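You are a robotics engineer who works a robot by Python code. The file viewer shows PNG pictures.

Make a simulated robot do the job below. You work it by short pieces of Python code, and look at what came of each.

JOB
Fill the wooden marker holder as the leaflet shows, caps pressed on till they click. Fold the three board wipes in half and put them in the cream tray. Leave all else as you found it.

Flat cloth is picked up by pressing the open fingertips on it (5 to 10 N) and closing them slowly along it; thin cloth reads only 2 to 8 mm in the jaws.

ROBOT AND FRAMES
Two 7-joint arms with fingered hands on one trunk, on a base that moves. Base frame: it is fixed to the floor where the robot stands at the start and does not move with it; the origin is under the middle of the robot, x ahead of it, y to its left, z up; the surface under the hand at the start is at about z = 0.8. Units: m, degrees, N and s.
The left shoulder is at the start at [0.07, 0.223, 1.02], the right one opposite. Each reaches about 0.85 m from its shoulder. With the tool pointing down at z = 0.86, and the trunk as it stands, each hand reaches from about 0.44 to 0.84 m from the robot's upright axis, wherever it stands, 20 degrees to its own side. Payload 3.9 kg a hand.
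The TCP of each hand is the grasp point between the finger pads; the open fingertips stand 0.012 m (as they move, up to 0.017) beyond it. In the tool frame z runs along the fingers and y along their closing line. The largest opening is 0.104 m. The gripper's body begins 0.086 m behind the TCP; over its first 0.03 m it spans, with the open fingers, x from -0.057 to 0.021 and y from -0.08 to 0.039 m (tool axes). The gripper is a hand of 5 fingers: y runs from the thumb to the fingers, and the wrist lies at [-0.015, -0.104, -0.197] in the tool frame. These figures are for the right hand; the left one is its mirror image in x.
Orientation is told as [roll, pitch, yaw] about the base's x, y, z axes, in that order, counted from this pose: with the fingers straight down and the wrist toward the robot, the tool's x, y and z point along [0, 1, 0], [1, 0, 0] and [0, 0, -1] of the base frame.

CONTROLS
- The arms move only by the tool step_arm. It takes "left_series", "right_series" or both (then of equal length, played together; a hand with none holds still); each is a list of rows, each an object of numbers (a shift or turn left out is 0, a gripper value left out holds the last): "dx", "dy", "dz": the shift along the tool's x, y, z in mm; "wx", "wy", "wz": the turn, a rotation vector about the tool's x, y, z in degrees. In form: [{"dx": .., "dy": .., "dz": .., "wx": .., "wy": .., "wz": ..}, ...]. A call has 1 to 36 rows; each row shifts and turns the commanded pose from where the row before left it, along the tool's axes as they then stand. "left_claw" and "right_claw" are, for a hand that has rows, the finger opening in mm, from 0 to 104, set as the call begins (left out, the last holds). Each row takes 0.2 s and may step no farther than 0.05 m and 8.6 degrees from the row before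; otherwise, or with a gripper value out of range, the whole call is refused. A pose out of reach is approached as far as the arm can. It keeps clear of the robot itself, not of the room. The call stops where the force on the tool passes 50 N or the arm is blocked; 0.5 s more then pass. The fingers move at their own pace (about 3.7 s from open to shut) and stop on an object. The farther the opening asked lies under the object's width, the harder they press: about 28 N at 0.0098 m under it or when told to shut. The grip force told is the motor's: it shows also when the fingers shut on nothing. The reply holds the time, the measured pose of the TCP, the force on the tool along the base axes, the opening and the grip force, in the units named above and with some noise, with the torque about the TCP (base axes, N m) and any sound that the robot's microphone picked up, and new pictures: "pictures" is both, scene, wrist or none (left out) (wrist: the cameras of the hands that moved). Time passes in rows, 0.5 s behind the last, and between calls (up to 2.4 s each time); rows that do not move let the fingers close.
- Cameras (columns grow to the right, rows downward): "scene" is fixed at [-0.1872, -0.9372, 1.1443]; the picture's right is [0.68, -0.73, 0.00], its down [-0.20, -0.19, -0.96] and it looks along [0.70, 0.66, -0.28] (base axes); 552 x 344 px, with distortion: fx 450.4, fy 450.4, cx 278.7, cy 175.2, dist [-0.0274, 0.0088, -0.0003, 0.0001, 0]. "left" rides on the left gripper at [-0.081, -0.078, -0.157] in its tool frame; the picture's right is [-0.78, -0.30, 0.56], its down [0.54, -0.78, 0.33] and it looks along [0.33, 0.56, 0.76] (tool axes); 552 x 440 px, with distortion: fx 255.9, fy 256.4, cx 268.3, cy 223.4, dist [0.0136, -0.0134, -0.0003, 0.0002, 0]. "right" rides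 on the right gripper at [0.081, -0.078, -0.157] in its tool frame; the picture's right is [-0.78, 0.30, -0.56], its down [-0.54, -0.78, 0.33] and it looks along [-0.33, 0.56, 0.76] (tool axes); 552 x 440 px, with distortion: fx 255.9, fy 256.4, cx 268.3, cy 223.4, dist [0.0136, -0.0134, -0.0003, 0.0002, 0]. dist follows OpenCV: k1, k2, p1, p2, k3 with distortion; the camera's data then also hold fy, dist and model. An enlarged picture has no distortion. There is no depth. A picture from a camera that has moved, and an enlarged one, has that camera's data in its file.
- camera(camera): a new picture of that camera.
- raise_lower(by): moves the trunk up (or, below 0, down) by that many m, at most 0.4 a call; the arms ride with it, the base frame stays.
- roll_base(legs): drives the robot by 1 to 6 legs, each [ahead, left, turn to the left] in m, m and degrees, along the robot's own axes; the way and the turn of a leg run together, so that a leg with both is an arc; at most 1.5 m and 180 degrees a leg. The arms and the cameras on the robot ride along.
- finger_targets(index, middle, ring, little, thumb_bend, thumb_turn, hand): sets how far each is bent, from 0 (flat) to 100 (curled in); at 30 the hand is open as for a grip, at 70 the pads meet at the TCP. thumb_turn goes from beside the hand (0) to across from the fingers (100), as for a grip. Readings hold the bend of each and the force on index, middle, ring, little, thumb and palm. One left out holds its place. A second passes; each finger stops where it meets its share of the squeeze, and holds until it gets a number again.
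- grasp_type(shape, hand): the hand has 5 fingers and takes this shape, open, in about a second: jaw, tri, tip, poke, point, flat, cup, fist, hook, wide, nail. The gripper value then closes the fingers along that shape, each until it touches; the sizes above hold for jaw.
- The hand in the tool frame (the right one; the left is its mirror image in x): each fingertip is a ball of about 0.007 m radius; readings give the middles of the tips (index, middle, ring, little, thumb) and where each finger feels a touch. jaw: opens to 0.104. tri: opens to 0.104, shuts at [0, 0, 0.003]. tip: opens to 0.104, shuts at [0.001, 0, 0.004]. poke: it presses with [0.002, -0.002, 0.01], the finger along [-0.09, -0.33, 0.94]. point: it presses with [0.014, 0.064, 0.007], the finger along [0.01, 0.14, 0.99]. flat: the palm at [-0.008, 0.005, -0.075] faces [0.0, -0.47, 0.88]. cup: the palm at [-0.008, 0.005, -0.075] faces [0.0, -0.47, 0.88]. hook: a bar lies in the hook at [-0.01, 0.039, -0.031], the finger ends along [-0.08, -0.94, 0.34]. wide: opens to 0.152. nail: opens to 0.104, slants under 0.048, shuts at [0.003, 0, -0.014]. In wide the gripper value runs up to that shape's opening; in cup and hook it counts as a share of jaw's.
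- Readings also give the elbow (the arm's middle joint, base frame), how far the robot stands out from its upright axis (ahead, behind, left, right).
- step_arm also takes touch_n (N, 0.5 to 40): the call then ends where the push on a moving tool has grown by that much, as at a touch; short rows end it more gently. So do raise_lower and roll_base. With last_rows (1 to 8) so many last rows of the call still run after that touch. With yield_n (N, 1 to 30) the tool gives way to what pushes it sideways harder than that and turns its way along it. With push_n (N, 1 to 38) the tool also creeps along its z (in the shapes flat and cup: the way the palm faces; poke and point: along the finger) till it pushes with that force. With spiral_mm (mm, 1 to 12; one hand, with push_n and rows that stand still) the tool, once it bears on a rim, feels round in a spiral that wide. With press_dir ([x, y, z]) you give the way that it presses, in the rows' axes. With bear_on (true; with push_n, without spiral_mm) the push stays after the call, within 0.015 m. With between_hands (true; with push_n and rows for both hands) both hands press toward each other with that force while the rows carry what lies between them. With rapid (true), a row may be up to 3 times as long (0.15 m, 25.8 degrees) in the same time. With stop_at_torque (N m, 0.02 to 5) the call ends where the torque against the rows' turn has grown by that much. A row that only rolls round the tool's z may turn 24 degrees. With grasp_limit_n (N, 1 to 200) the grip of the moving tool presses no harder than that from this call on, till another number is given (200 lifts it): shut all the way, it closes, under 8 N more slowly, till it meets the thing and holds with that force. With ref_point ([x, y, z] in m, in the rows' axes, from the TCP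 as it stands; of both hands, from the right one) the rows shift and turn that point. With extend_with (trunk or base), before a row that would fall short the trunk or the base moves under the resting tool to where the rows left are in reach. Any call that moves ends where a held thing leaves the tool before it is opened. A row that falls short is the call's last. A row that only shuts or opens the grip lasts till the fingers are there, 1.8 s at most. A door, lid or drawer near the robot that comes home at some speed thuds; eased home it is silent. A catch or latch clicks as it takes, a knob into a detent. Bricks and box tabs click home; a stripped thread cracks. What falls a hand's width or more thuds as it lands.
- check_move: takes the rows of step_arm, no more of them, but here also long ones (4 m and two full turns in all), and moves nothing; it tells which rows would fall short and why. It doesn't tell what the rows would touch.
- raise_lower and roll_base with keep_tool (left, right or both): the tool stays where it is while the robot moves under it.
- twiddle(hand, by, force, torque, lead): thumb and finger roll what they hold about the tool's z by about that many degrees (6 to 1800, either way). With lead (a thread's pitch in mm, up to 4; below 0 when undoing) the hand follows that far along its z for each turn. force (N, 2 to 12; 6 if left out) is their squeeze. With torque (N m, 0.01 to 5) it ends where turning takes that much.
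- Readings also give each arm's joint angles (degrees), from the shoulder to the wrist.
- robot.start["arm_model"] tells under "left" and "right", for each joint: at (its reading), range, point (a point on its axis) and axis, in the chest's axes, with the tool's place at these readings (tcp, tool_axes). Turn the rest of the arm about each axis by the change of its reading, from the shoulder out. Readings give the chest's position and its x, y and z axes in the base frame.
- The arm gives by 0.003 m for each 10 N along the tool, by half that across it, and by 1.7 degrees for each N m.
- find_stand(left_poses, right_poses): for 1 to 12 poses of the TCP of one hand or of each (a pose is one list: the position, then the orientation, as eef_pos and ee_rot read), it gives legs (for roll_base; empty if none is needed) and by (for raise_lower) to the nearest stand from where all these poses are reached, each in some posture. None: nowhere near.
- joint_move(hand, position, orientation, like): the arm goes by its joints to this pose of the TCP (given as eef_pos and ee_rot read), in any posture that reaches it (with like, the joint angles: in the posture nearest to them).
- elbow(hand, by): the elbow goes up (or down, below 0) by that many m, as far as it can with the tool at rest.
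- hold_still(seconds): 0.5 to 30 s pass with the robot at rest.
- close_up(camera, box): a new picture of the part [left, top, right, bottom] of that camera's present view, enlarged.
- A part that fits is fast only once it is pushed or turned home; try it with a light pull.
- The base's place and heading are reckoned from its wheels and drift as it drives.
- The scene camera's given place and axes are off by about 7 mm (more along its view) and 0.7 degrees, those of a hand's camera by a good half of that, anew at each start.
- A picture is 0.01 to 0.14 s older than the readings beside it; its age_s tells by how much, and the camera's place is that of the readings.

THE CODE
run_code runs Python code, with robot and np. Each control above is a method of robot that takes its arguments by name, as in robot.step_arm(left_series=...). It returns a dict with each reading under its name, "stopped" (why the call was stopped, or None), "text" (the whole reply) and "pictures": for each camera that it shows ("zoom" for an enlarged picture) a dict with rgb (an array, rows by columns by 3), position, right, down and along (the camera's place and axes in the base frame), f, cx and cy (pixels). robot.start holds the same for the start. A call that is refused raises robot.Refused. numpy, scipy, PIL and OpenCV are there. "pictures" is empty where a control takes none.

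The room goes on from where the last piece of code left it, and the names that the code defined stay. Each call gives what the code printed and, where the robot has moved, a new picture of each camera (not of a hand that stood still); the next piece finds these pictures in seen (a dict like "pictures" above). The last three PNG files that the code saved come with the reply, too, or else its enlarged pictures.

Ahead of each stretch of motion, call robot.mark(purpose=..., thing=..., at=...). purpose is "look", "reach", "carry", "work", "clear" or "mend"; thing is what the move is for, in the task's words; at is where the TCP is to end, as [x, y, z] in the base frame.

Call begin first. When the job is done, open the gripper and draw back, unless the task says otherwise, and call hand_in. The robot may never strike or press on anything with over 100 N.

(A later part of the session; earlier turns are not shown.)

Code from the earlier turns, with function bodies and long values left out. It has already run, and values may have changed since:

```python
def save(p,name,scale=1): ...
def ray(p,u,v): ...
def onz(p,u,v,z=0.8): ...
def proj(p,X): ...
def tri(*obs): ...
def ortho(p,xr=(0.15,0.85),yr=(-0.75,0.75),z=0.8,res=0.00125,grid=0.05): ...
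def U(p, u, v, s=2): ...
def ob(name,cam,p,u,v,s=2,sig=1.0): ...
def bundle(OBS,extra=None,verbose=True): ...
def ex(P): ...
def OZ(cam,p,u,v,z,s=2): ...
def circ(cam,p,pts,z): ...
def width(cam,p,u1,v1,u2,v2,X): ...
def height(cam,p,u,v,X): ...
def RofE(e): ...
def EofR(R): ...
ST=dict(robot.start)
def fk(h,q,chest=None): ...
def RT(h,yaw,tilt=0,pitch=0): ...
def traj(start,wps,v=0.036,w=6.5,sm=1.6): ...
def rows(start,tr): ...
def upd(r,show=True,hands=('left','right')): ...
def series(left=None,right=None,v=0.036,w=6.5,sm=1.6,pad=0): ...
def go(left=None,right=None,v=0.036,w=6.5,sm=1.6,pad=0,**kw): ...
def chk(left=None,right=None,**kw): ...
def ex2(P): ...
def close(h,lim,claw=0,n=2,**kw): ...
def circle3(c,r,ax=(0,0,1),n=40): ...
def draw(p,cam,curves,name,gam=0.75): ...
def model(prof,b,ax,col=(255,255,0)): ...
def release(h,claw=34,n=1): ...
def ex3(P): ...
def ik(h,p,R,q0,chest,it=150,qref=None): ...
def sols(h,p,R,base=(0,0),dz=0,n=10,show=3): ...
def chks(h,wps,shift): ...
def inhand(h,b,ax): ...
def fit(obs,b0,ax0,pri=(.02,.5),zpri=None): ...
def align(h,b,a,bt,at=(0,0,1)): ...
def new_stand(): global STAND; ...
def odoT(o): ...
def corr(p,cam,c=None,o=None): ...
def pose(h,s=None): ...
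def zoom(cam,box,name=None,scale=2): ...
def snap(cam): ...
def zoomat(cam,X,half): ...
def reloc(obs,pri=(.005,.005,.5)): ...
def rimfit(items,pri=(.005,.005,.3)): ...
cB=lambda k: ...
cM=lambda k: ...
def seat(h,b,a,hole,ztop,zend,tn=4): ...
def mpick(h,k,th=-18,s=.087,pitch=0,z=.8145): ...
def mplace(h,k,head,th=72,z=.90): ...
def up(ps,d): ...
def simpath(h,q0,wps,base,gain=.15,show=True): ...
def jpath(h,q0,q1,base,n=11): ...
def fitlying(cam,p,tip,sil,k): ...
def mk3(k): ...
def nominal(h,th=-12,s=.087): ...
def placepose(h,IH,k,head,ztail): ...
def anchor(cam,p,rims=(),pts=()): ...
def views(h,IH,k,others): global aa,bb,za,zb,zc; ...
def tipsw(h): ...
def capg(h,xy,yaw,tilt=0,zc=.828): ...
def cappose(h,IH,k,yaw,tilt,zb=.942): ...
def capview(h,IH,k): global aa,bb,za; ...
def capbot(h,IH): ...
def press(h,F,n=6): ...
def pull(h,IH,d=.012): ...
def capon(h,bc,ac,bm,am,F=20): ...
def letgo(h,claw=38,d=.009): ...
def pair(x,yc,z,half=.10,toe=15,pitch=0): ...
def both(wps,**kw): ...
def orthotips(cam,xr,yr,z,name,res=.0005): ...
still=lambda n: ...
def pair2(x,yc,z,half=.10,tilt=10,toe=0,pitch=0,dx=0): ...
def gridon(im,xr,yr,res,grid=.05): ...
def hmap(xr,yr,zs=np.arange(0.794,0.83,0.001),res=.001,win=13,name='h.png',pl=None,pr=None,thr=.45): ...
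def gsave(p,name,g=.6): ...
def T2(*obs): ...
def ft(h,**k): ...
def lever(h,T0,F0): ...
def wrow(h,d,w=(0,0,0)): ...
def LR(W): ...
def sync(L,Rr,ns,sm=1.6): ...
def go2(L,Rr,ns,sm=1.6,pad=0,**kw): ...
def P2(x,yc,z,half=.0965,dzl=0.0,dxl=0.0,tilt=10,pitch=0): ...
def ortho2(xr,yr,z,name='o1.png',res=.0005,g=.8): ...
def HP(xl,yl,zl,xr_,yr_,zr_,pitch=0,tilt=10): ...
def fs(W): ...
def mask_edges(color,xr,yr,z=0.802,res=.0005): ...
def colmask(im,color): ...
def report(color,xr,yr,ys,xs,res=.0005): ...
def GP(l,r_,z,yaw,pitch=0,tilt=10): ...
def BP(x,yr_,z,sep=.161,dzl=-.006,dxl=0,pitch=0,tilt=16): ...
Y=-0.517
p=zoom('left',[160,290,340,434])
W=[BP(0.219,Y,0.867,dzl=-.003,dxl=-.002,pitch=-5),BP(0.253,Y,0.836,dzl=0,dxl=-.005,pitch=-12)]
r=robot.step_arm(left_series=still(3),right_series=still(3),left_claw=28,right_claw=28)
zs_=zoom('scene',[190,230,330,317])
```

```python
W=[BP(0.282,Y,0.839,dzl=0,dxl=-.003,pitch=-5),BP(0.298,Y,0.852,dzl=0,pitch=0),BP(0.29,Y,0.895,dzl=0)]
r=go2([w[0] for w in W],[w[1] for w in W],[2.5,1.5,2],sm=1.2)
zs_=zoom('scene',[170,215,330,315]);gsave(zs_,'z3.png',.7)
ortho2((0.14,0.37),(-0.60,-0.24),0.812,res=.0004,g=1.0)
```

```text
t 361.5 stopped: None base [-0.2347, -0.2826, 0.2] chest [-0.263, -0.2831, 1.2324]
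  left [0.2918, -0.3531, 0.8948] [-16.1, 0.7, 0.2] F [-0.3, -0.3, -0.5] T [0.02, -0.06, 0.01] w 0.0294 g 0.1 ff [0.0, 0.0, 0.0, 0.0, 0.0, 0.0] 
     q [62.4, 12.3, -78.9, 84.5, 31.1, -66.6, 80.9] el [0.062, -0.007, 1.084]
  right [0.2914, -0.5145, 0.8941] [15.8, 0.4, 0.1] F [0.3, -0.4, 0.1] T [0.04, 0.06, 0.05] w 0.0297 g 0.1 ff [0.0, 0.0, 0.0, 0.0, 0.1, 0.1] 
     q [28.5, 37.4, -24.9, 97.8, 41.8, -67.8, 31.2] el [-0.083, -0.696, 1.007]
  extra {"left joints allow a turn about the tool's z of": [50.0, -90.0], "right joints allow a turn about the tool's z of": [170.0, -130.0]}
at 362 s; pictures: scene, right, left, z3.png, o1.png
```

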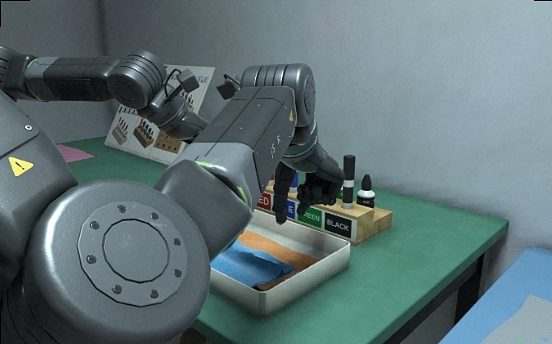

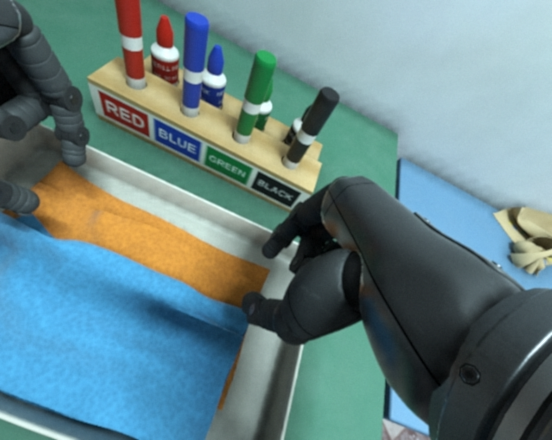

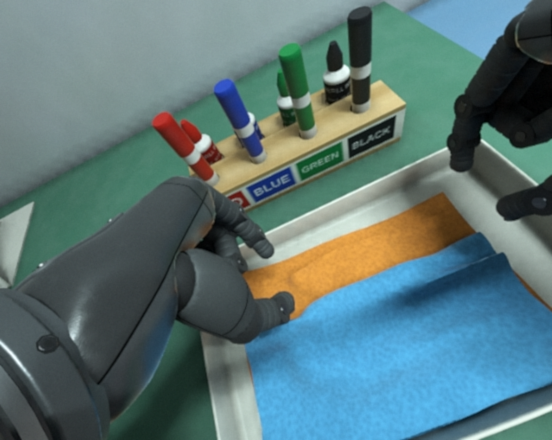

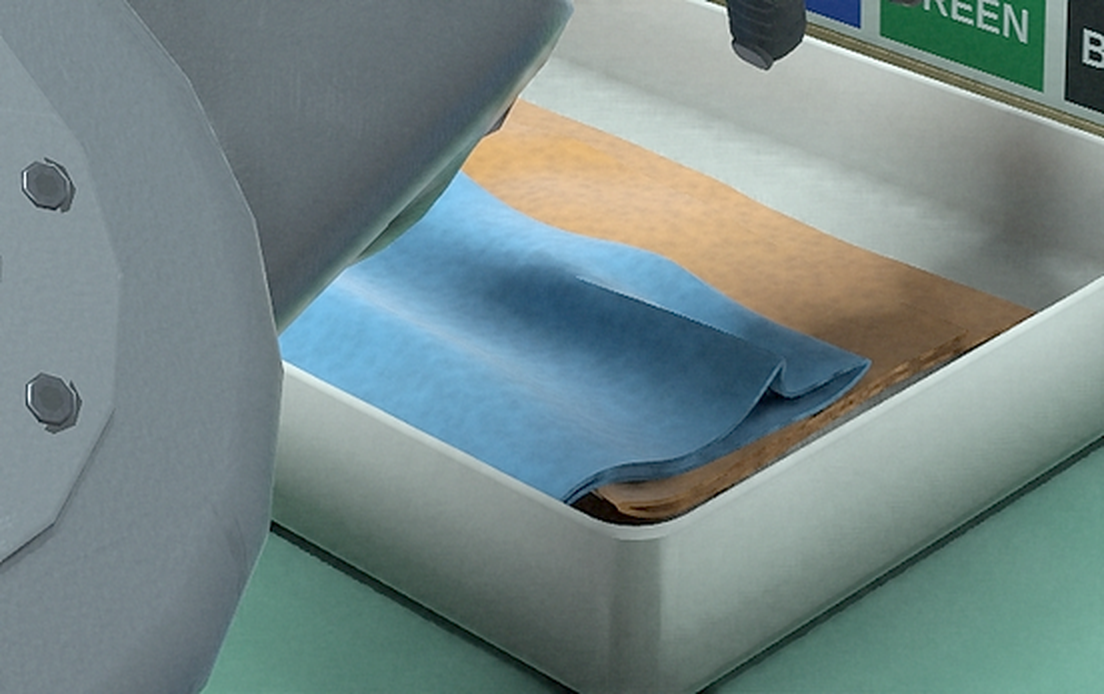

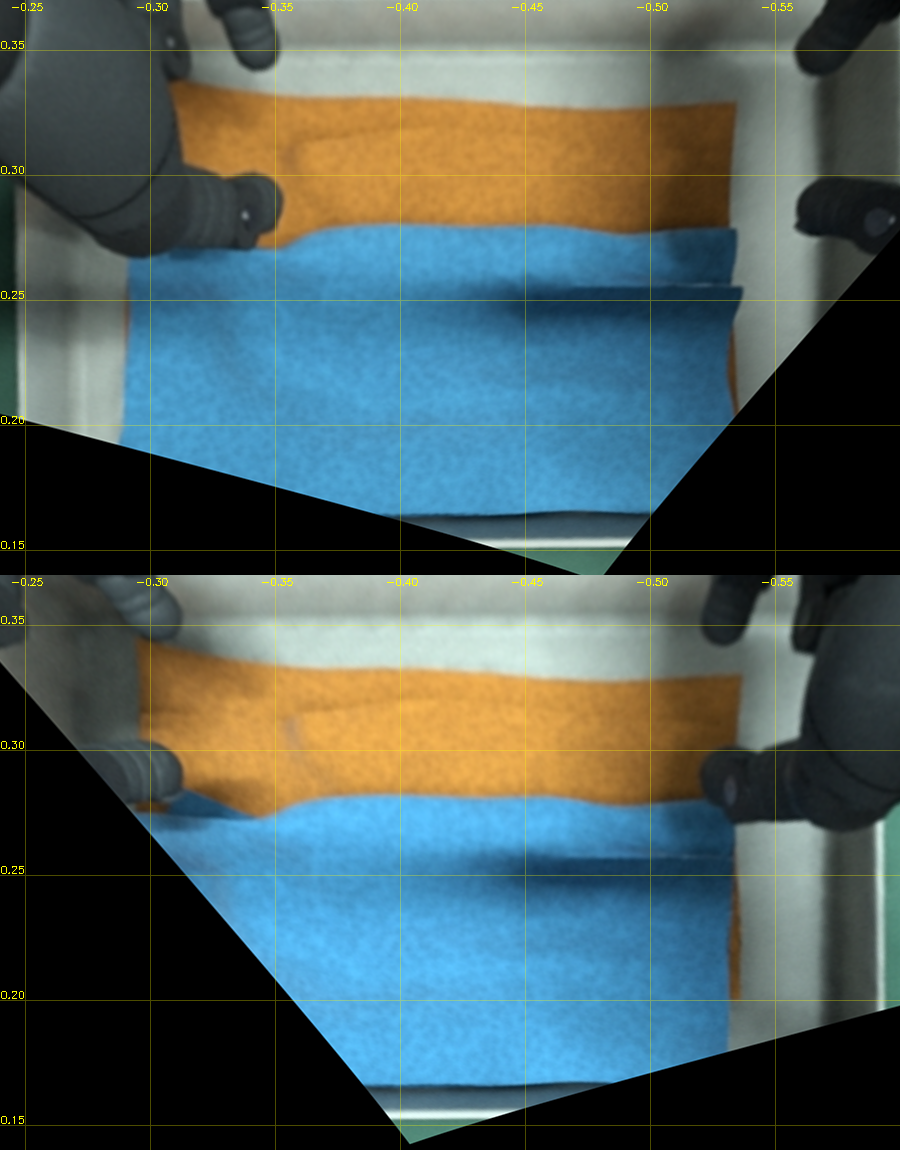

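```python
robot.mark(purpose='reach',thing='pink board wipe',at=[0.275,0.403,0.91])
W=[P2(0.28,-0.2826+0.213,0.91,half=.10)]
S=sync([w[0] for w in W],[w[1] for w in W],[10]);r=robot.check_move(**S);print(r['text'])
for h,k in(('left',0),('right',1)):
    simpath(h,ST[h+'_joint angles'],[w[k] for w in [P2(0.28,0.29-0.15,0.91,half=.1),P2(0.275,0.503,0.91,half=.1),P2(0.275,0.503,0.8135,half=.1),P2(0.265,0.503,0.99,half=.1)]],(-0.24,0.29))
if 'every row is in reach' in r:
    r=go2([w[0] for w in W],[w[1] for w in W],[10],left_claw=37,right_claw=37);print(ST['stands out'])
```

```text
every row is in reach
left fingertips at the last pose, as now bent (base frame): [[0.301, 0.032, 0.906], [0.276, 0.049, 0.955], [0.273, 0.067, 0.96], [0.272, 0.08, 0.964], [0.257, 0.032, 0.907]]
right fingertips at the last pose, as now bent (base frame): [[0.302, -0.165, 0.907], [0.276, -0.184, 0.956], [0.273, -0.201, 0.962], [0.272, -0.213, 0.966], [0.258, -0.167, 0.908]]
    [ 65.  15. -80.  89.  32. -74.  80.] err 0.000 el [0.06 0.57 1.1 ]
    [ 62.  65. -76.  98.  59. -44.  45.] err 0.000 el [-0.09  0.8   1.16]
    [ 53.  59. -78.  88.  51. -33.  47.] err 0.000 el [-0.08  0.78  1.12]
    [ 68.  69. -71. 105.  66. -55.  43.] err 0.000 el [-0.1   0.81  1.19]
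    [ 30.  39. -26. 102.  38. -73.  33.] err 0.000 el [-0.08 -0.14  1.01]
    [ 46.  -6. -53.  79.   8. -83.  59.] err 0.000 el [0.01 0.11 1.01]
    [ 41.  -5. -58.  69.   4. -68.  63.] err 0.000 el [-0.01  0.11  0.99]
    [ 54.  -6. -53.  86.  14. -94.  61.] err 0.000 el [0.04 0.11 1.05]
t 365.2 stopped: None base [-0.2347, -0.2826, 0.3] chest [-0.2634, -0.279, 1.233]
  left [0.28, 0.0325, 0.9099] [-10.3, -0.3, 0.2] F [-0.4, -0.2, -0.7] T [0.02, -0.09, 0.02] w 0.036 g 0.1 ff [0.0, 0.0, 0.1, 0.1, 0.0, 0.0] 
     q [61.3, 64.3, -75.6, 98.6, 57.6, -44.8, 46.4] el [-0.085, 0.229, 1.16]
  right [0.2804, -0.1664, 0.9107] [10.0, -0.2, 0.1] F [0.6, -0.6, 0.2] T [0.08, 0.08, 0.07] w 0.0366 g 0.0 ff [0.1, 0.1, 0.0, 0.1, 0.0, 0.0] 
     q [49.1, -2.7, -58.2, 80.3, 12.2, -81.6, 63.5] el [0.028, -0.471, 1.026]
  extra {"left joints allow a turn about the tool's z of": [130.0, -170.0], "right joints allow a turn about the tool's z of": [40.0, -120.0]}
[0.57, 0.34, 0.58, 0.28]
at 365 s; pictures: scene, right, left
```

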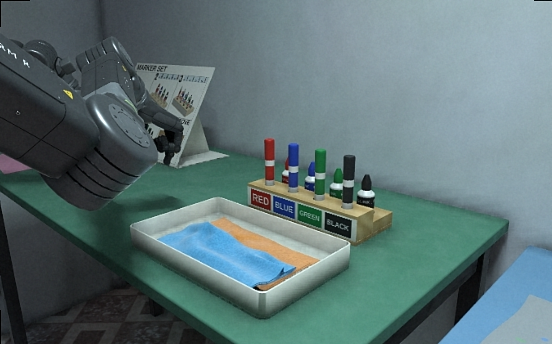

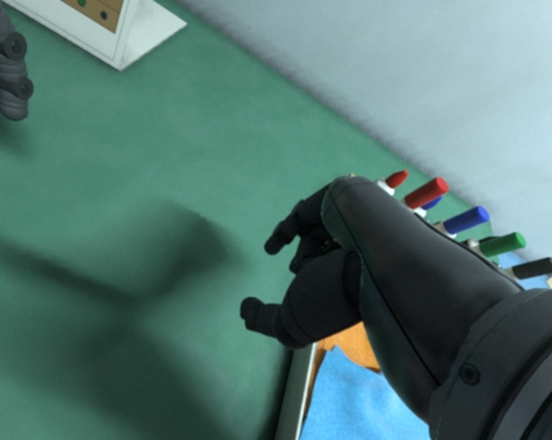

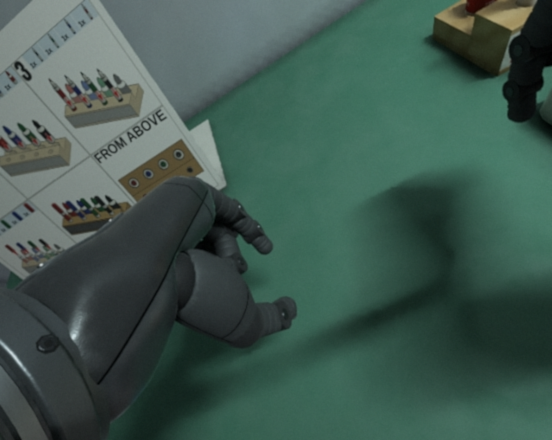

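```python
r=robot.roll_base(legs=[[-0.003,0.565,0]]);upd(r);new_stand();print(ST['stands out'])
report('pink',(0.10,0.44),(0.33,0.67),[0.603,0.55,0.5,0.45,0.403],[0.275])
ortho2((0.10,0.44),(0.33,0.67),0.802,res=.0006,g=.8)
zs_=zoom('scene',[140,200,330,319]);gsave(zs_,'z3.png',.7)
```

```text
t 369.7 stopped: None base [-0.2401, 0.2951, -0.4] chest [-0.2651, 0.2965, 1.233]
  left [0.2809, 0.6035, 0.9095] [-10.3, -0.3, -0.2] F [-0.6, -0.1, -0.4] T [0.0, -0.1, 0.01] w 0.036 g 0.0 ff [0.0, 0.1, 0.0, 0.0, 0.0, 0.0] 
     q [61.3, 64.3, -75.6, 98.5, 57.5, -44.8, 46.4] el [-0.082, 0.803, 1.16]
  right [0.2799, 0.4042, 0.9107] [10.0, -0.2, -0.4] F [0.4, -0.3, 0.2] T [0.04, 0.06, 0.05] w 0.0366 g 0.1 ff [0.1, 0.1, 0.0, 0.0, 0.0, 0.0] 
     q [49.2, -2.6, -58.2, 80.3, 12.2, -81.6, 63.4] el [0.024, 0.101, 1.026]
[0.57, 0.34, 0.58, 0.28]
left y 0.603 far 0.4035 near 0.1595
left y 0.55 far 0.4070 near 0.1595
left y 0.5 far 0.4115 near 0.1580
left y 0.45 far 0.4085 near 0.1705
left y 0.403 far 0.4055 near 0.2265
left x 0.275 left 0.6335 right 0.3680
right y 0.603 far 0.4040 near 0.2490
right y 0.55 far 0.4075 near 0.1830
right y 0.5 far 0.4120 near 0.1595
right y 0.45 far 0.4090 near 0.1610
right y 0.403 far 0.4055 near 0.1595
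right x 0.275 left 0.6205 right 0.3650
scene y 0.603 far 0.3915 near 0.1995
scene y 0.55 far 0.3935 near 0.1845
scene y 0.5 far 0.3995 near 0.1705
scene y 0.45 far 0.3985 near 0.1560
scene y 0.403 far 0.3970 near 0.1505
scene x 0.275 left 0.6135 right 0.3685
at 370 s; pictures: scene, right, left, o2.png, o1.png, z3.png
```

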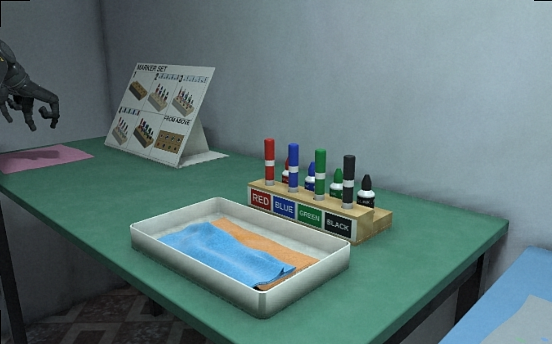

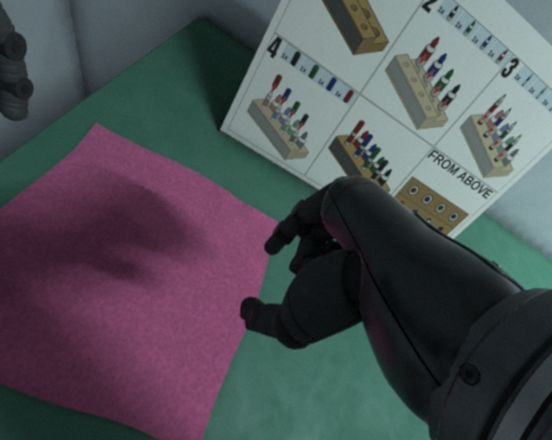

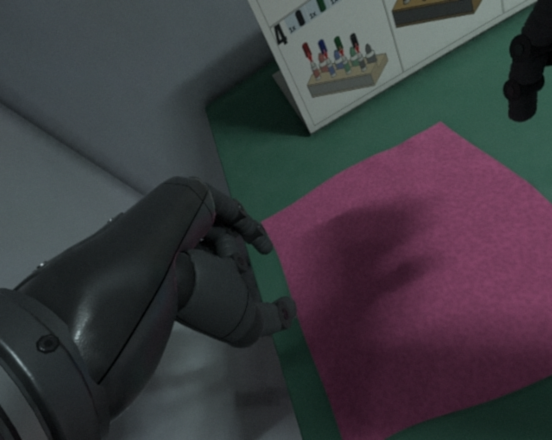

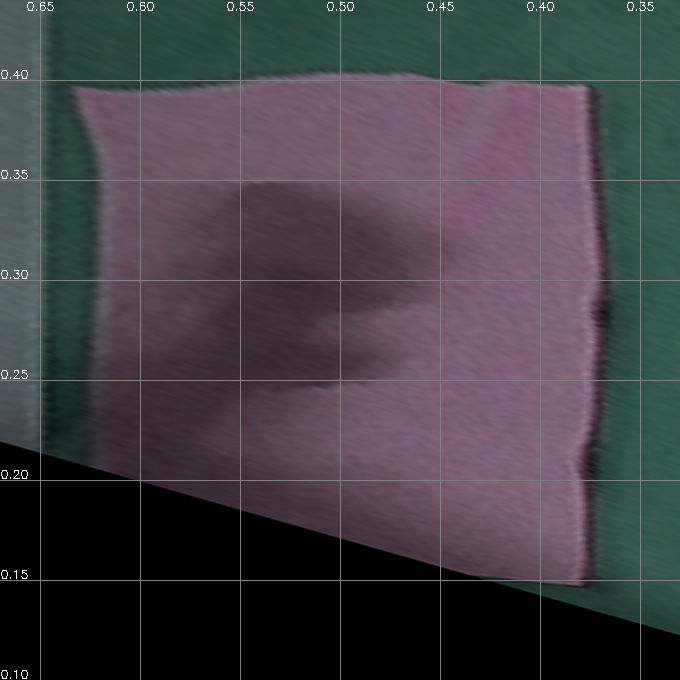

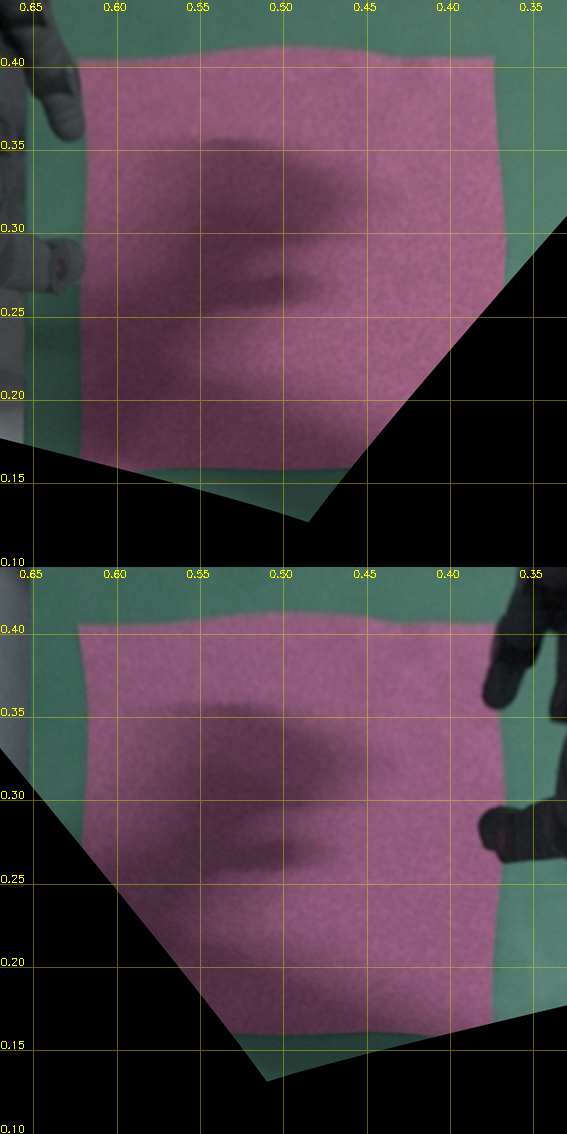

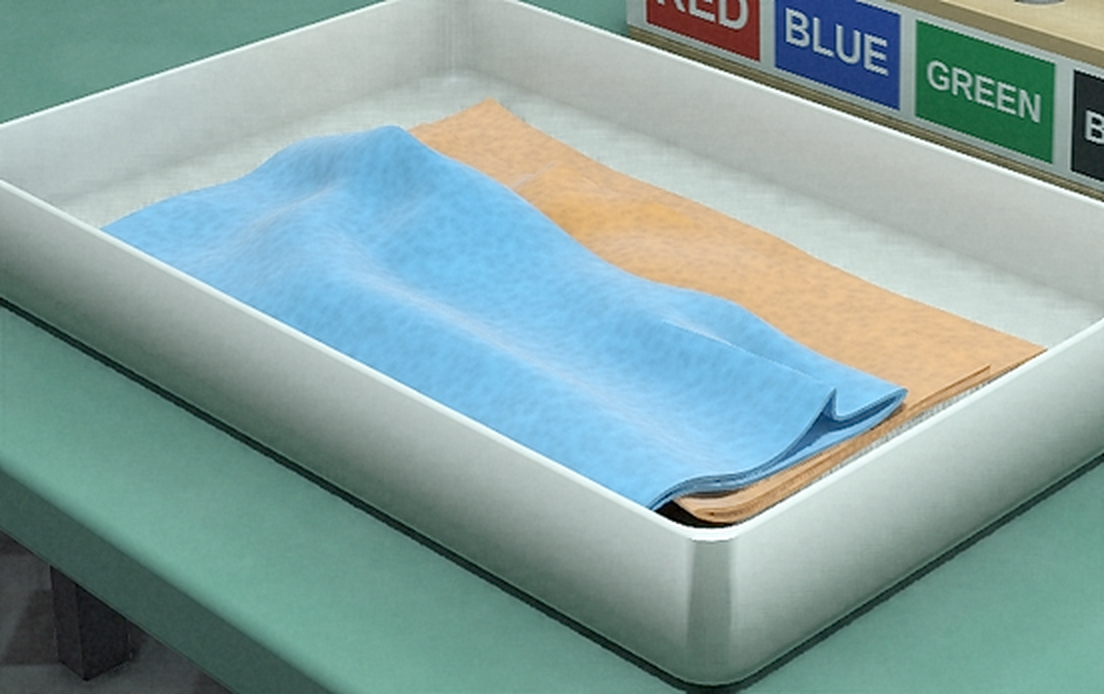

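```python
gl=(0.2815,0.596);gr=(0.2828,0.392)
robot.mark(purpose='reach',thing='pink board wipe',at=[0.2828,0.392,0.813])
W=[GP(gl,gr,0.835,0,pitch=-.8),GP(gl,gr,0.8155,0,pitch=-.8)]
r=go2([w[0] for w in W],[w[1] for w in W],[3,2.5],sm=1.4)
B0={h:(np.array(ST[h+'_ft_force']),np.array(ST[h+'_wrist_torque'])) for h in('left','right')}
tipsw('left');tipsw('right')
r=robot.step_arm(left_series=still(5),right_series=still(5),push_n=2.2);upd(r)
for h in('left','right'): lever(h,B0[h][1],B0[h][0]);tipsw(h)
report('pink',(0.10,0.44),(0.33,0.67),[0.58,0.41],[])
p=zoomat('left',pose('left')[0],80);gsave(p,'z1.png',.55)
p=zoomat('right',pose('right')[0],80);gsave(p,'z2.png',.55)
p=zoom('scene',[0,125,90,181]);gsave(p,'z3.png',.6)
```

```text
t 371.5 stopped: None base [-0.2402, 0.2951, -0.4] chest [-0.2651, 0.2966, 1.2325]
  left [0.2805, 0.5988, 0.8161] [-10.0, 0.5, 0.2] F [-0.3, -0.3, 0.0] T [0.04, -0.02, 0.01] w 0.036 g 0.0 ff [0.1, 0.1, 0.0, 0.0, 0.1, 0.0] 
     q [52.6, 57.9, -77.3, 89.2, 49.1, -36.2, 49.7] el [-0.071, 0.783, 1.119]
  right [0.2822, 0.3951, 0.8157] [9.9, 0.7, 0.2] F [0.6, -0.2, 0.5] T [0.01, 0.09, 0.04] w 0.0366 g 0.1 ff [0.1, 0.0, 0.2, 0.1, 0.0, 0.0] 
     q [45.2, -1.0, -63.8, 70.3, 11.2, -67.6, 66.2] el [0.009, 0.093, 1.006]
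  extra {"left joints allow a turn about the tool's z of": [10.0, -150.0], "right joints allow a turn about the tool's z of": [40.0, -100.0]}
left [0.2817 0.5964 0.8161] [array([0.3066, 0.5955, 0.8112]), array([0.2779, 0.6131, 0.8616]), array([0.2547, 0.5956, 0.8132])]
right [0.2829 0.3927 0.8157] [array([0.3075, 0.3938, 0.8113]), array([0.2795, 0.3756, 0.8604]), array([0.257 , 0.3932, 0.8127])]
t 373.0 stopped: None base [-0.2402, 0.2951, -0.4] chest [-0.2658, 0.2962, 1.2326]
  left [0.2806, 0.5978, 0.8124] [-10.0, 0.5, 0.2] F [-0.4, 0.8, 2.5] T [0.02, -0.03, 0.01] w 0.0366 g 0.0 ff [0.0, 0.0, 0.0, 0.0, 0.0, 0.1] 
     q [52.2, 57.4, -77.3, 88.6, 48.7, -35.7, 49.8] el [-0.07, 0.782, 1.117]
  right [0.2819, 0.3947, 0.8135] [9.9, 0.6, 0.1] F [0.0, -1.2, 3.1] T [0.03, 0.0, 0.02] w 0.0372 g 0.1 ff [0.1, 0.1, 0.0, 0.0, 0.0, 0.1] 
     q [45.0, -1.1, -63.9, 70.0, 10.9, -67.2, 66.3] el [0.008, 0.094, 1.006]
  extra {'left_mean force': [-0.37, 0.15, 0.71], 'right_mean force': [0.16, -0.67, 1.38], "left joints allow a turn about the tool's z of": [10.0, -150.0], "right joints allow a turn about the tool's z of": [40.0, -100.0]}
left dF [-0.1  1.1  2.5] dT [-0.02 -0.01  0.  ] load at x = 0.0044
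left [0.2818 0.5954 0.8124] [array([0.3067, 0.5945, 0.8075]), array([0.278 , 0.6121, 0.8579]), array([0.2555, 0.5943, 0.8101])]
right dF [-0.6 -1.   2.6] dT [ 0.02 -0.09 -0.02] load at x = 0.0372
right [0.2826 0.3923 0.8135] [array([0.3073, 0.3933, 0.8092]), array([0.2791, 0.3752, 0.8582]), array([0.2567, 0.3928, 0.8105])]
left y 0.58 far 0.4030 near 0.1745
left y 0.41 far 0.4055 near 0.2640
right y 0.58 far 0.4040 near 0.2810
right y 0.41 far 0.4060 near 0.1765
scene y 0.58 far 0.3380 near 0.1930
scene y 0.41 far 0.3975 near 0.1505
at 373 s; pictures: scene, right, left, z1.png, z2.png, z3.png
```

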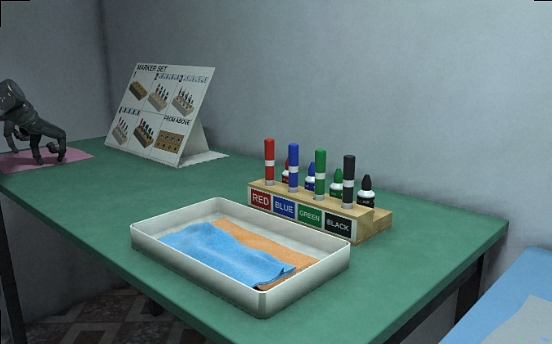

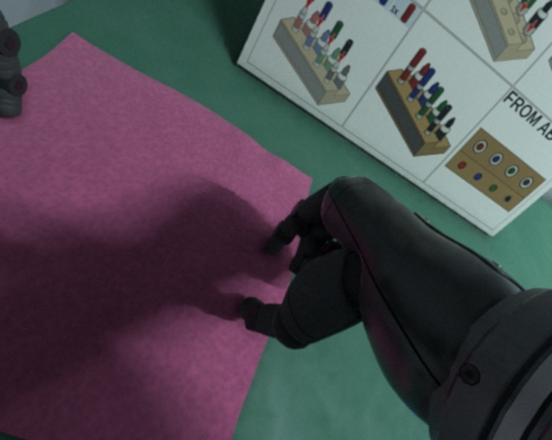

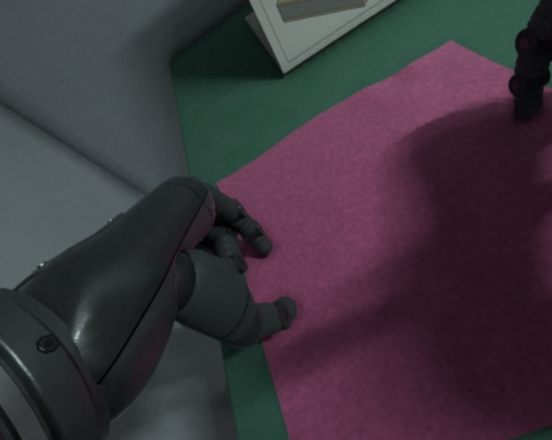

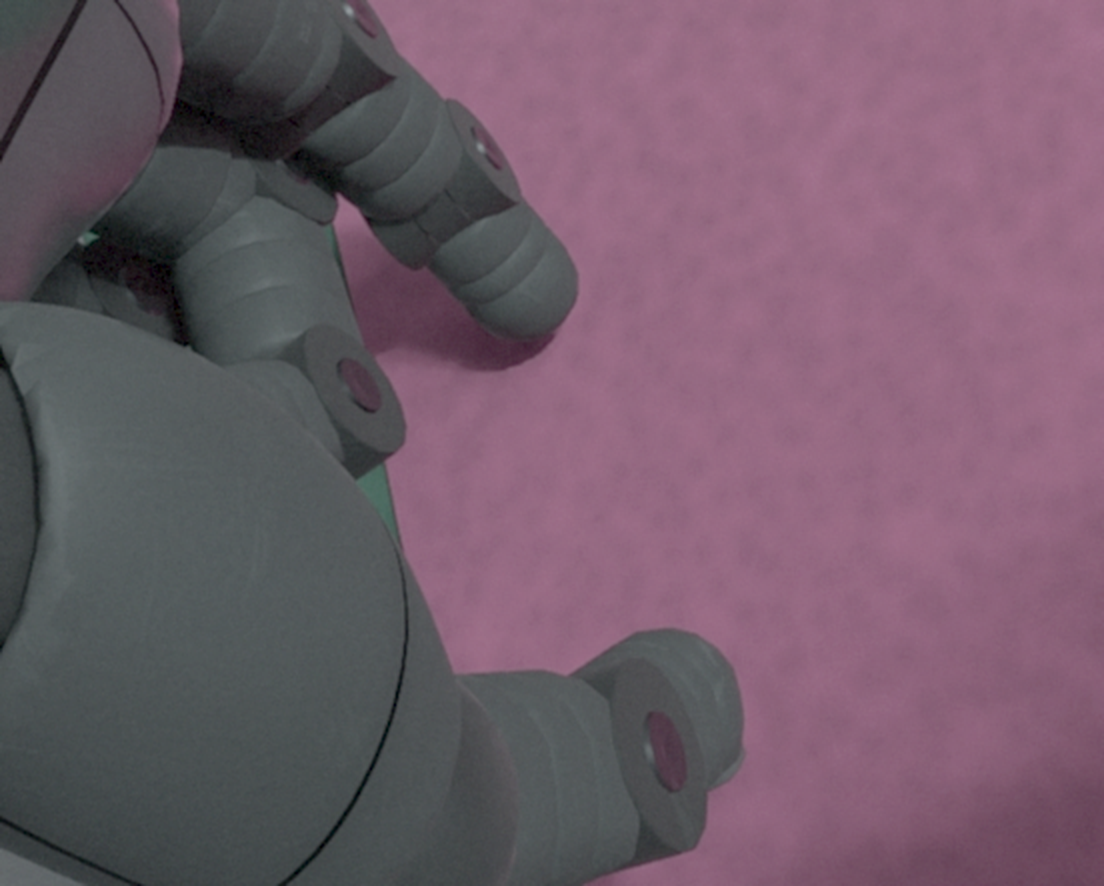

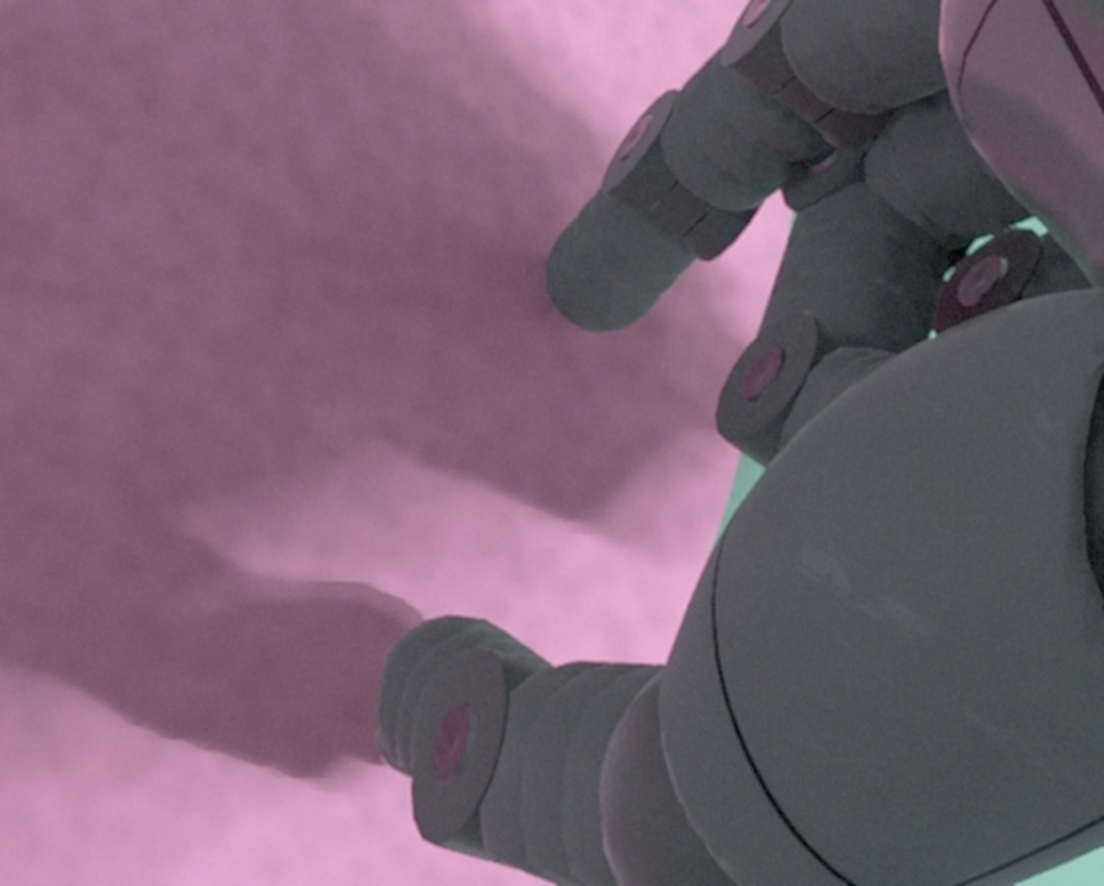

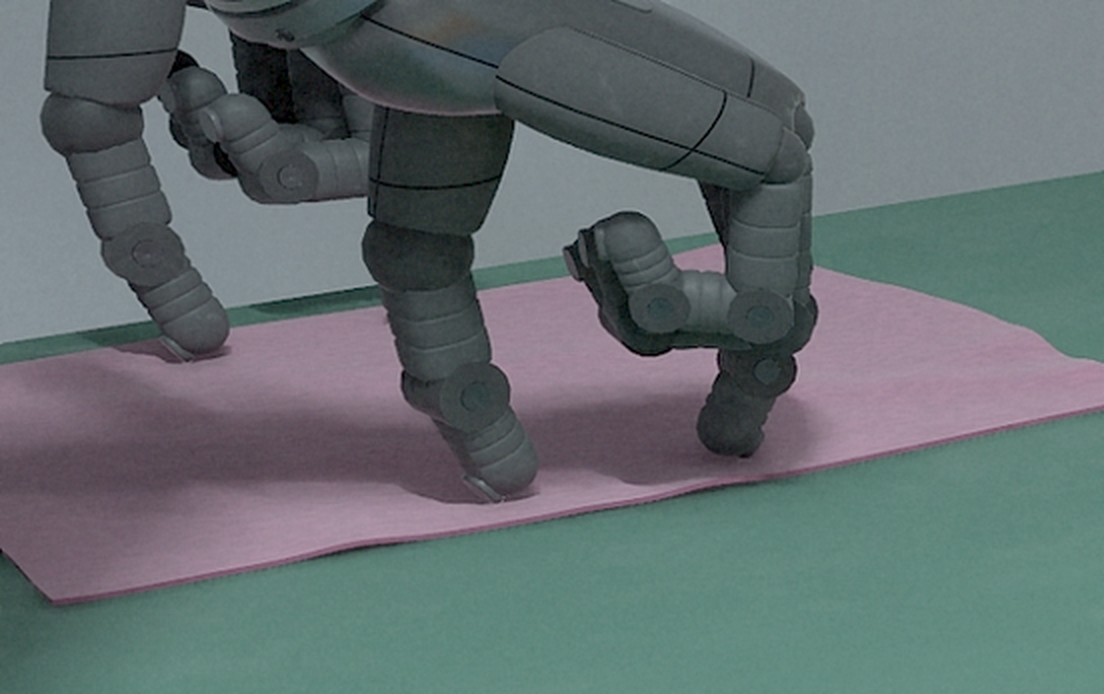

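```python
robot.mark(purpose='work',thing='pink board wipe',at=[0.270,0.392,0.813])
S={h+'_series':[wrow(h,[-0.004,0,0])]*2+[wrow(h,[-0.002,0,0])]*2 for h in('left','right')}
r=robot.step_arm(**S,left_claw=14,right_claw=14,grasp_limit_n=8);upd(r)
for h in('left','right'): lever(h,B0[h][1],B0[h][0]);tipsw(h)
report('pink',(0.10,0.44),(0.33,0.67),[0.58,0.5,0.41],[])
p=zoomat('left',pose('left')[0],60);gsave(p,'z1.png',.55)
p=zoomat('right',pose('right')[0],60);gsave(p,'z2.png',.55)
p=zoom('scene',[0,125,90,181]);gsave(p,'z3.png',.6)
```

```text
t 374.3 stopped: None base [-0.2402, 0.2951, -0.4] chest [-0.2654, 0.2965, 1.2325]
  left [0.2683, 0.598, 0.8108] [-10.1, 0.5, 0.2] F [-0.1, -0.3, 0.5] T [-0.02, -0.1, 0.0] w 0.0177 g 8.4 ff [0.0, 0.0, 0.1, 0.0, 0.0, 0.1] 
     q [50.8, 59.0, -76.8, 91.3, 46.6, -35.8, 51.9] el [-0.079, 0.787, 1.118]
  right [0.2697, 0.3953, 0.8131] [9.9, 0.7, 0.2] F [0.5, 0.0, 0.6] T [-0.01, 0.08, 0.02] w 0.0147 g 5.3 ff [0.0, 0.0, 0.0, 0.1, 0.1, 0.0] 
     q [43.7, -0.3, -64.2, 73.0, 10.0, -68.8, 67.2] el [0.003, 0.089, 1.0]
  extra {"left joints allow a turn about the tool's z of": [10.0, -160.0], "right joints allow a turn about the tool's z of": [40.0, -100.0]}
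left dF [0.2 0.  0.5] dT [-0.06 -0.08 -0.01] load at x = 0.1556
left [0.2695 0.5956 0.8108] [array([0.2777, 0.5934, 0.8096]), array([0.2665, 0.614 , 0.8624]), array([0.2615, 0.595 , 0.8108])]
right dF [-0.1  0.2  0.1] dT [-0.02 -0.01 -0.02] load at x = 0.0222
right [0.2704 0.3929 0.8131] [array([0.2825, 0.3945, 0.8103]), array([0.2669, 0.3759, 0.8591]), array([0.2576, 0.393 , 0.8114])]
left y 0.58 far 0.3725 near 0.1625
left y 0.5 far 0.3820 near 0.1600
left y 0.41 far 0.3755 near 0.2530
right y 0.58 far 0.3740 near 0.2690
right y 0.5 far 0.3835 near 0.1715
right y 0.41 far 0.3765 near 0.1645
scene y 0.58 far 0.3225 near 0.1940
scene y 0.5 far 0.3710 near 0.1705
scene y 0.41 far 0.3665 near 0.1500
at 375 s; pictures: scene, right, left, z1.png, z2.png, z3.png
```

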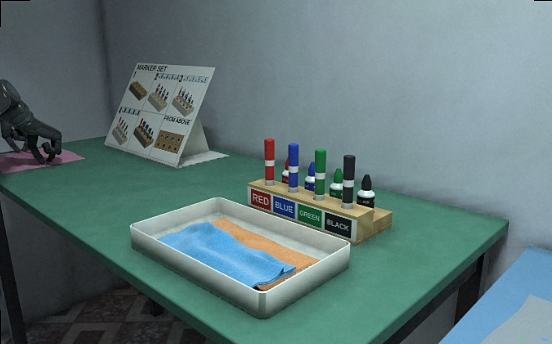

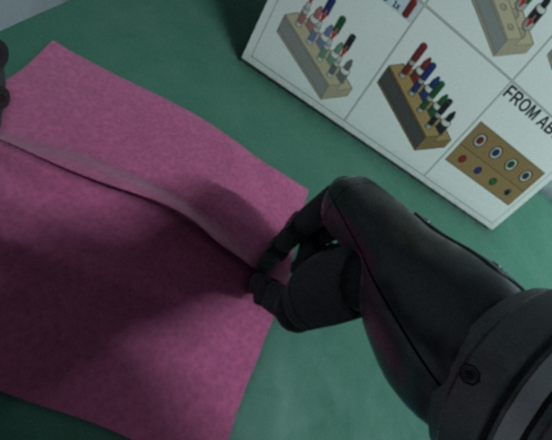

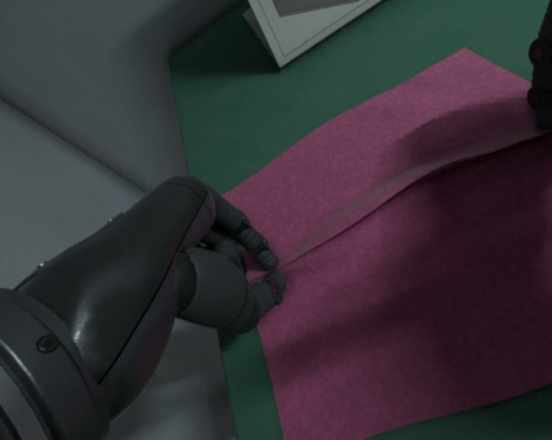

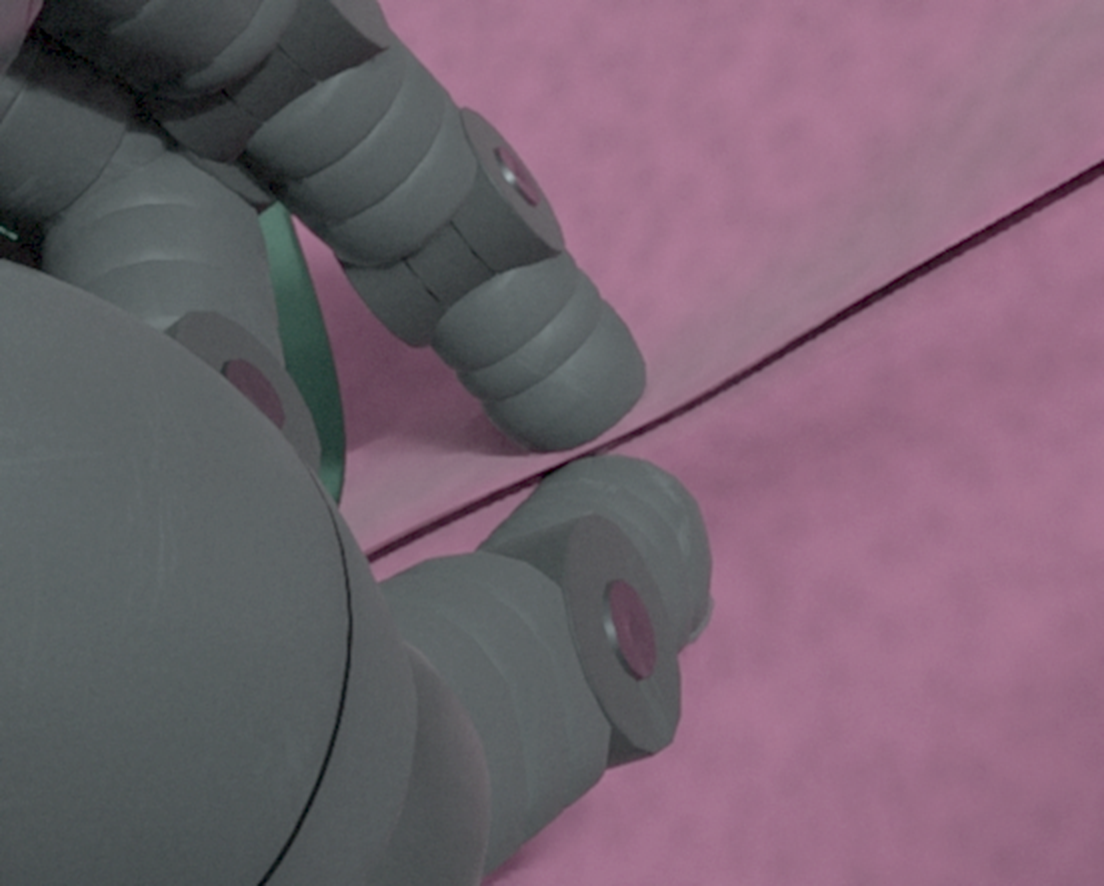

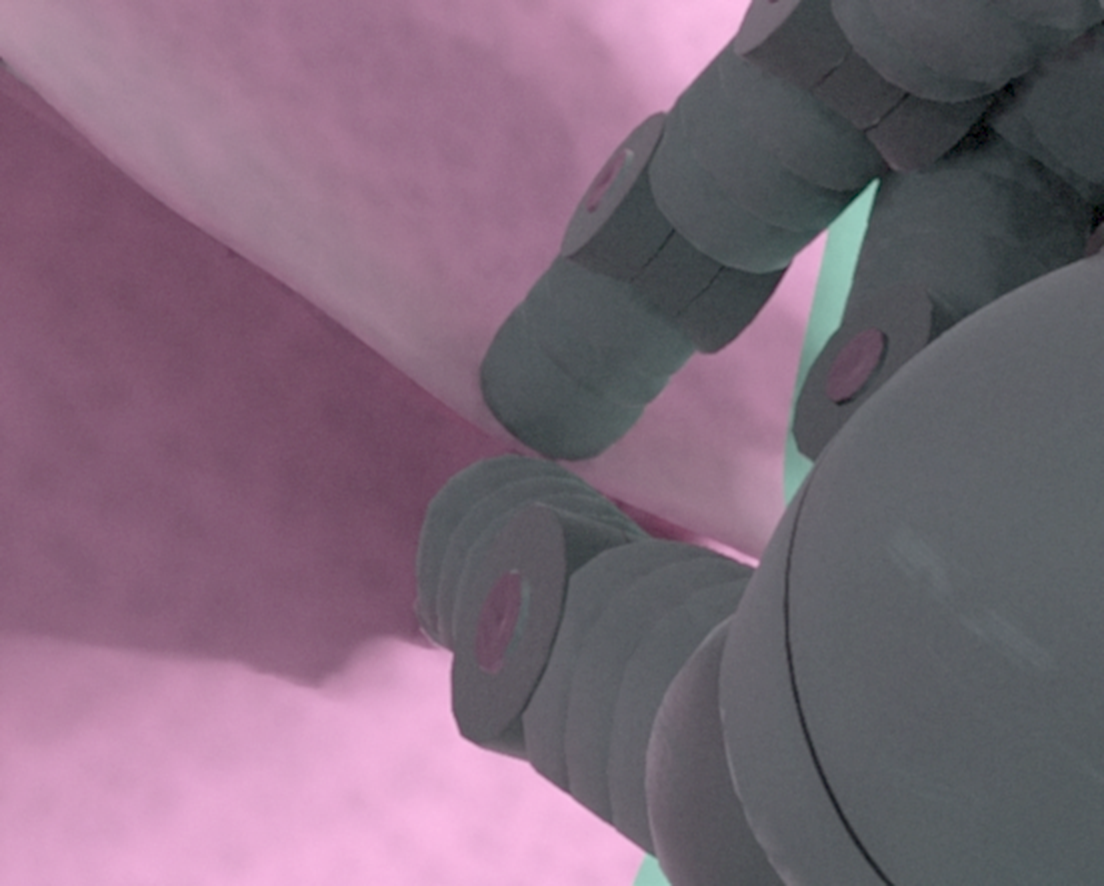

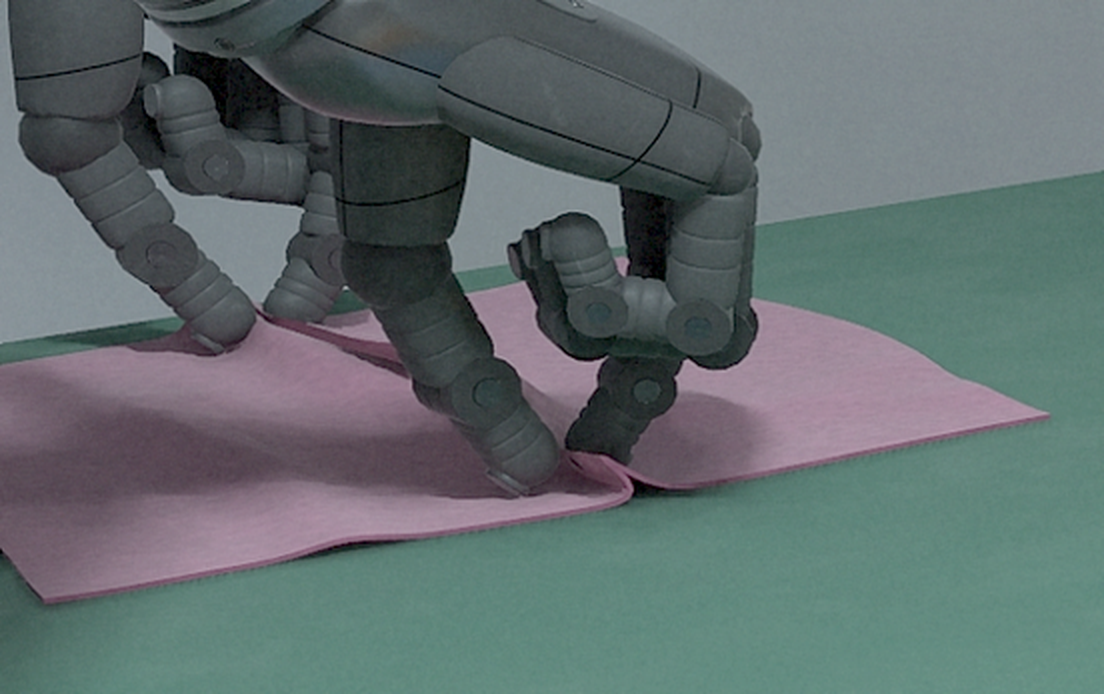

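```python
robot.mark(purpose='mend',thing='pink board wipe',at=[0.281,0.392,0.813])
S={'left_series':[wrow('left',[0.003,0,0])]*3,'right_series':[wrow('right',[0.0037,0,0])]*3}
r=robot.step_arm(**S,left_claw=26,right_claw=26);upd(r)
for h in('left','right'): lever(h,B0[h][1],B0[h][0]);tipsw(h)
report('pink',(0.10,0.44),(0.33,0.67),[0.58,0.5,0.41],[])
ortho2((0.20,0.42),(0.33,0.67),0.802,res=.0004,g=.6)
p=zoom('scene',[0,125,90,181]);gsave(p,'z3.png',.6)
```

```text
t 375.7 stopped: None base [-0.2402, 0.2951, -0.4] chest [-0.2657, 0.2962, 1.2325]
  left [0.2774, 0.5978, 0.8125] [-10.1, 0.5, 0.2] F [-1.3, -0.3, 4.2] T [0.0, -0.06, -0.01] w 0.0267 g 0.0 ff [0.0, 0.1, 0.0, 0.1, 0.1, 0.1] 
     q [51.7, 57.9, -76.9, 89.3, 48.4, -35.8, 50.1] el [-0.073, 0.783, 1.117]
  right [0.2809, 0.3942, 0.8125] [9.9, 0.7, 0.1] F [0.4, 0.2, 0.4] T [-0.03, 0.09, 0.01] w 0.0252 g 7.1 ff [0.1, 0.0, 0.0, 0.0, 0.0, 0.1] 
     q [44.7, -1.1, -63.6, 70.1, 10.7, -67.3, 66.0] el [0.007, 0.094, 1.004]
  extra {"left joints allow a turn about the tool's z of": [10.0, -150.0], "right joints allow a turn about the tool's z of": [40.0, -100.0]}
left dF [-1.   0.   4.2] dT [-0.04 -0.04 -0.02] load at x = 0.0121
left [0.2786 0.5954 0.8125] [array([0.2984, 0.595 , 0.8083]), array([0.2751, 0.612 , 0.859 ]), array([0.2558, 0.5946, 0.8099])]
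right dF [-0.2  0.4 -0.1] dT [-0.04  0.   -0.03] load at x = 0.0044
right [0.2816 0.3918 0.8125] [array([0.2963, 0.393 , 0.81  ]), array([0.2779, 0.3756, 0.8604]), array([0.2689, 0.3937, 0.8114])]
left y 0.58 far 0.3725 near 0.1710
left y 0.5 far 0.3835 near 0.1610
left y 0.41 far 0.3785 near 0.2610
right y 0.58 far 0.3740 near 0.2805
right y 0.5 far 0.3850 near 0.1830
right y 0.41 far 0.3800 near 0.1755
scene y 0.58 far 0.3325 near 0.1945
scene y 0.5 far 0.3725 near 0.1705
scene y 0.41 far 0.3700 near 0.1530
at 376 s; pictures: scene, right, left, o2.png, o1.png, z3.png
```

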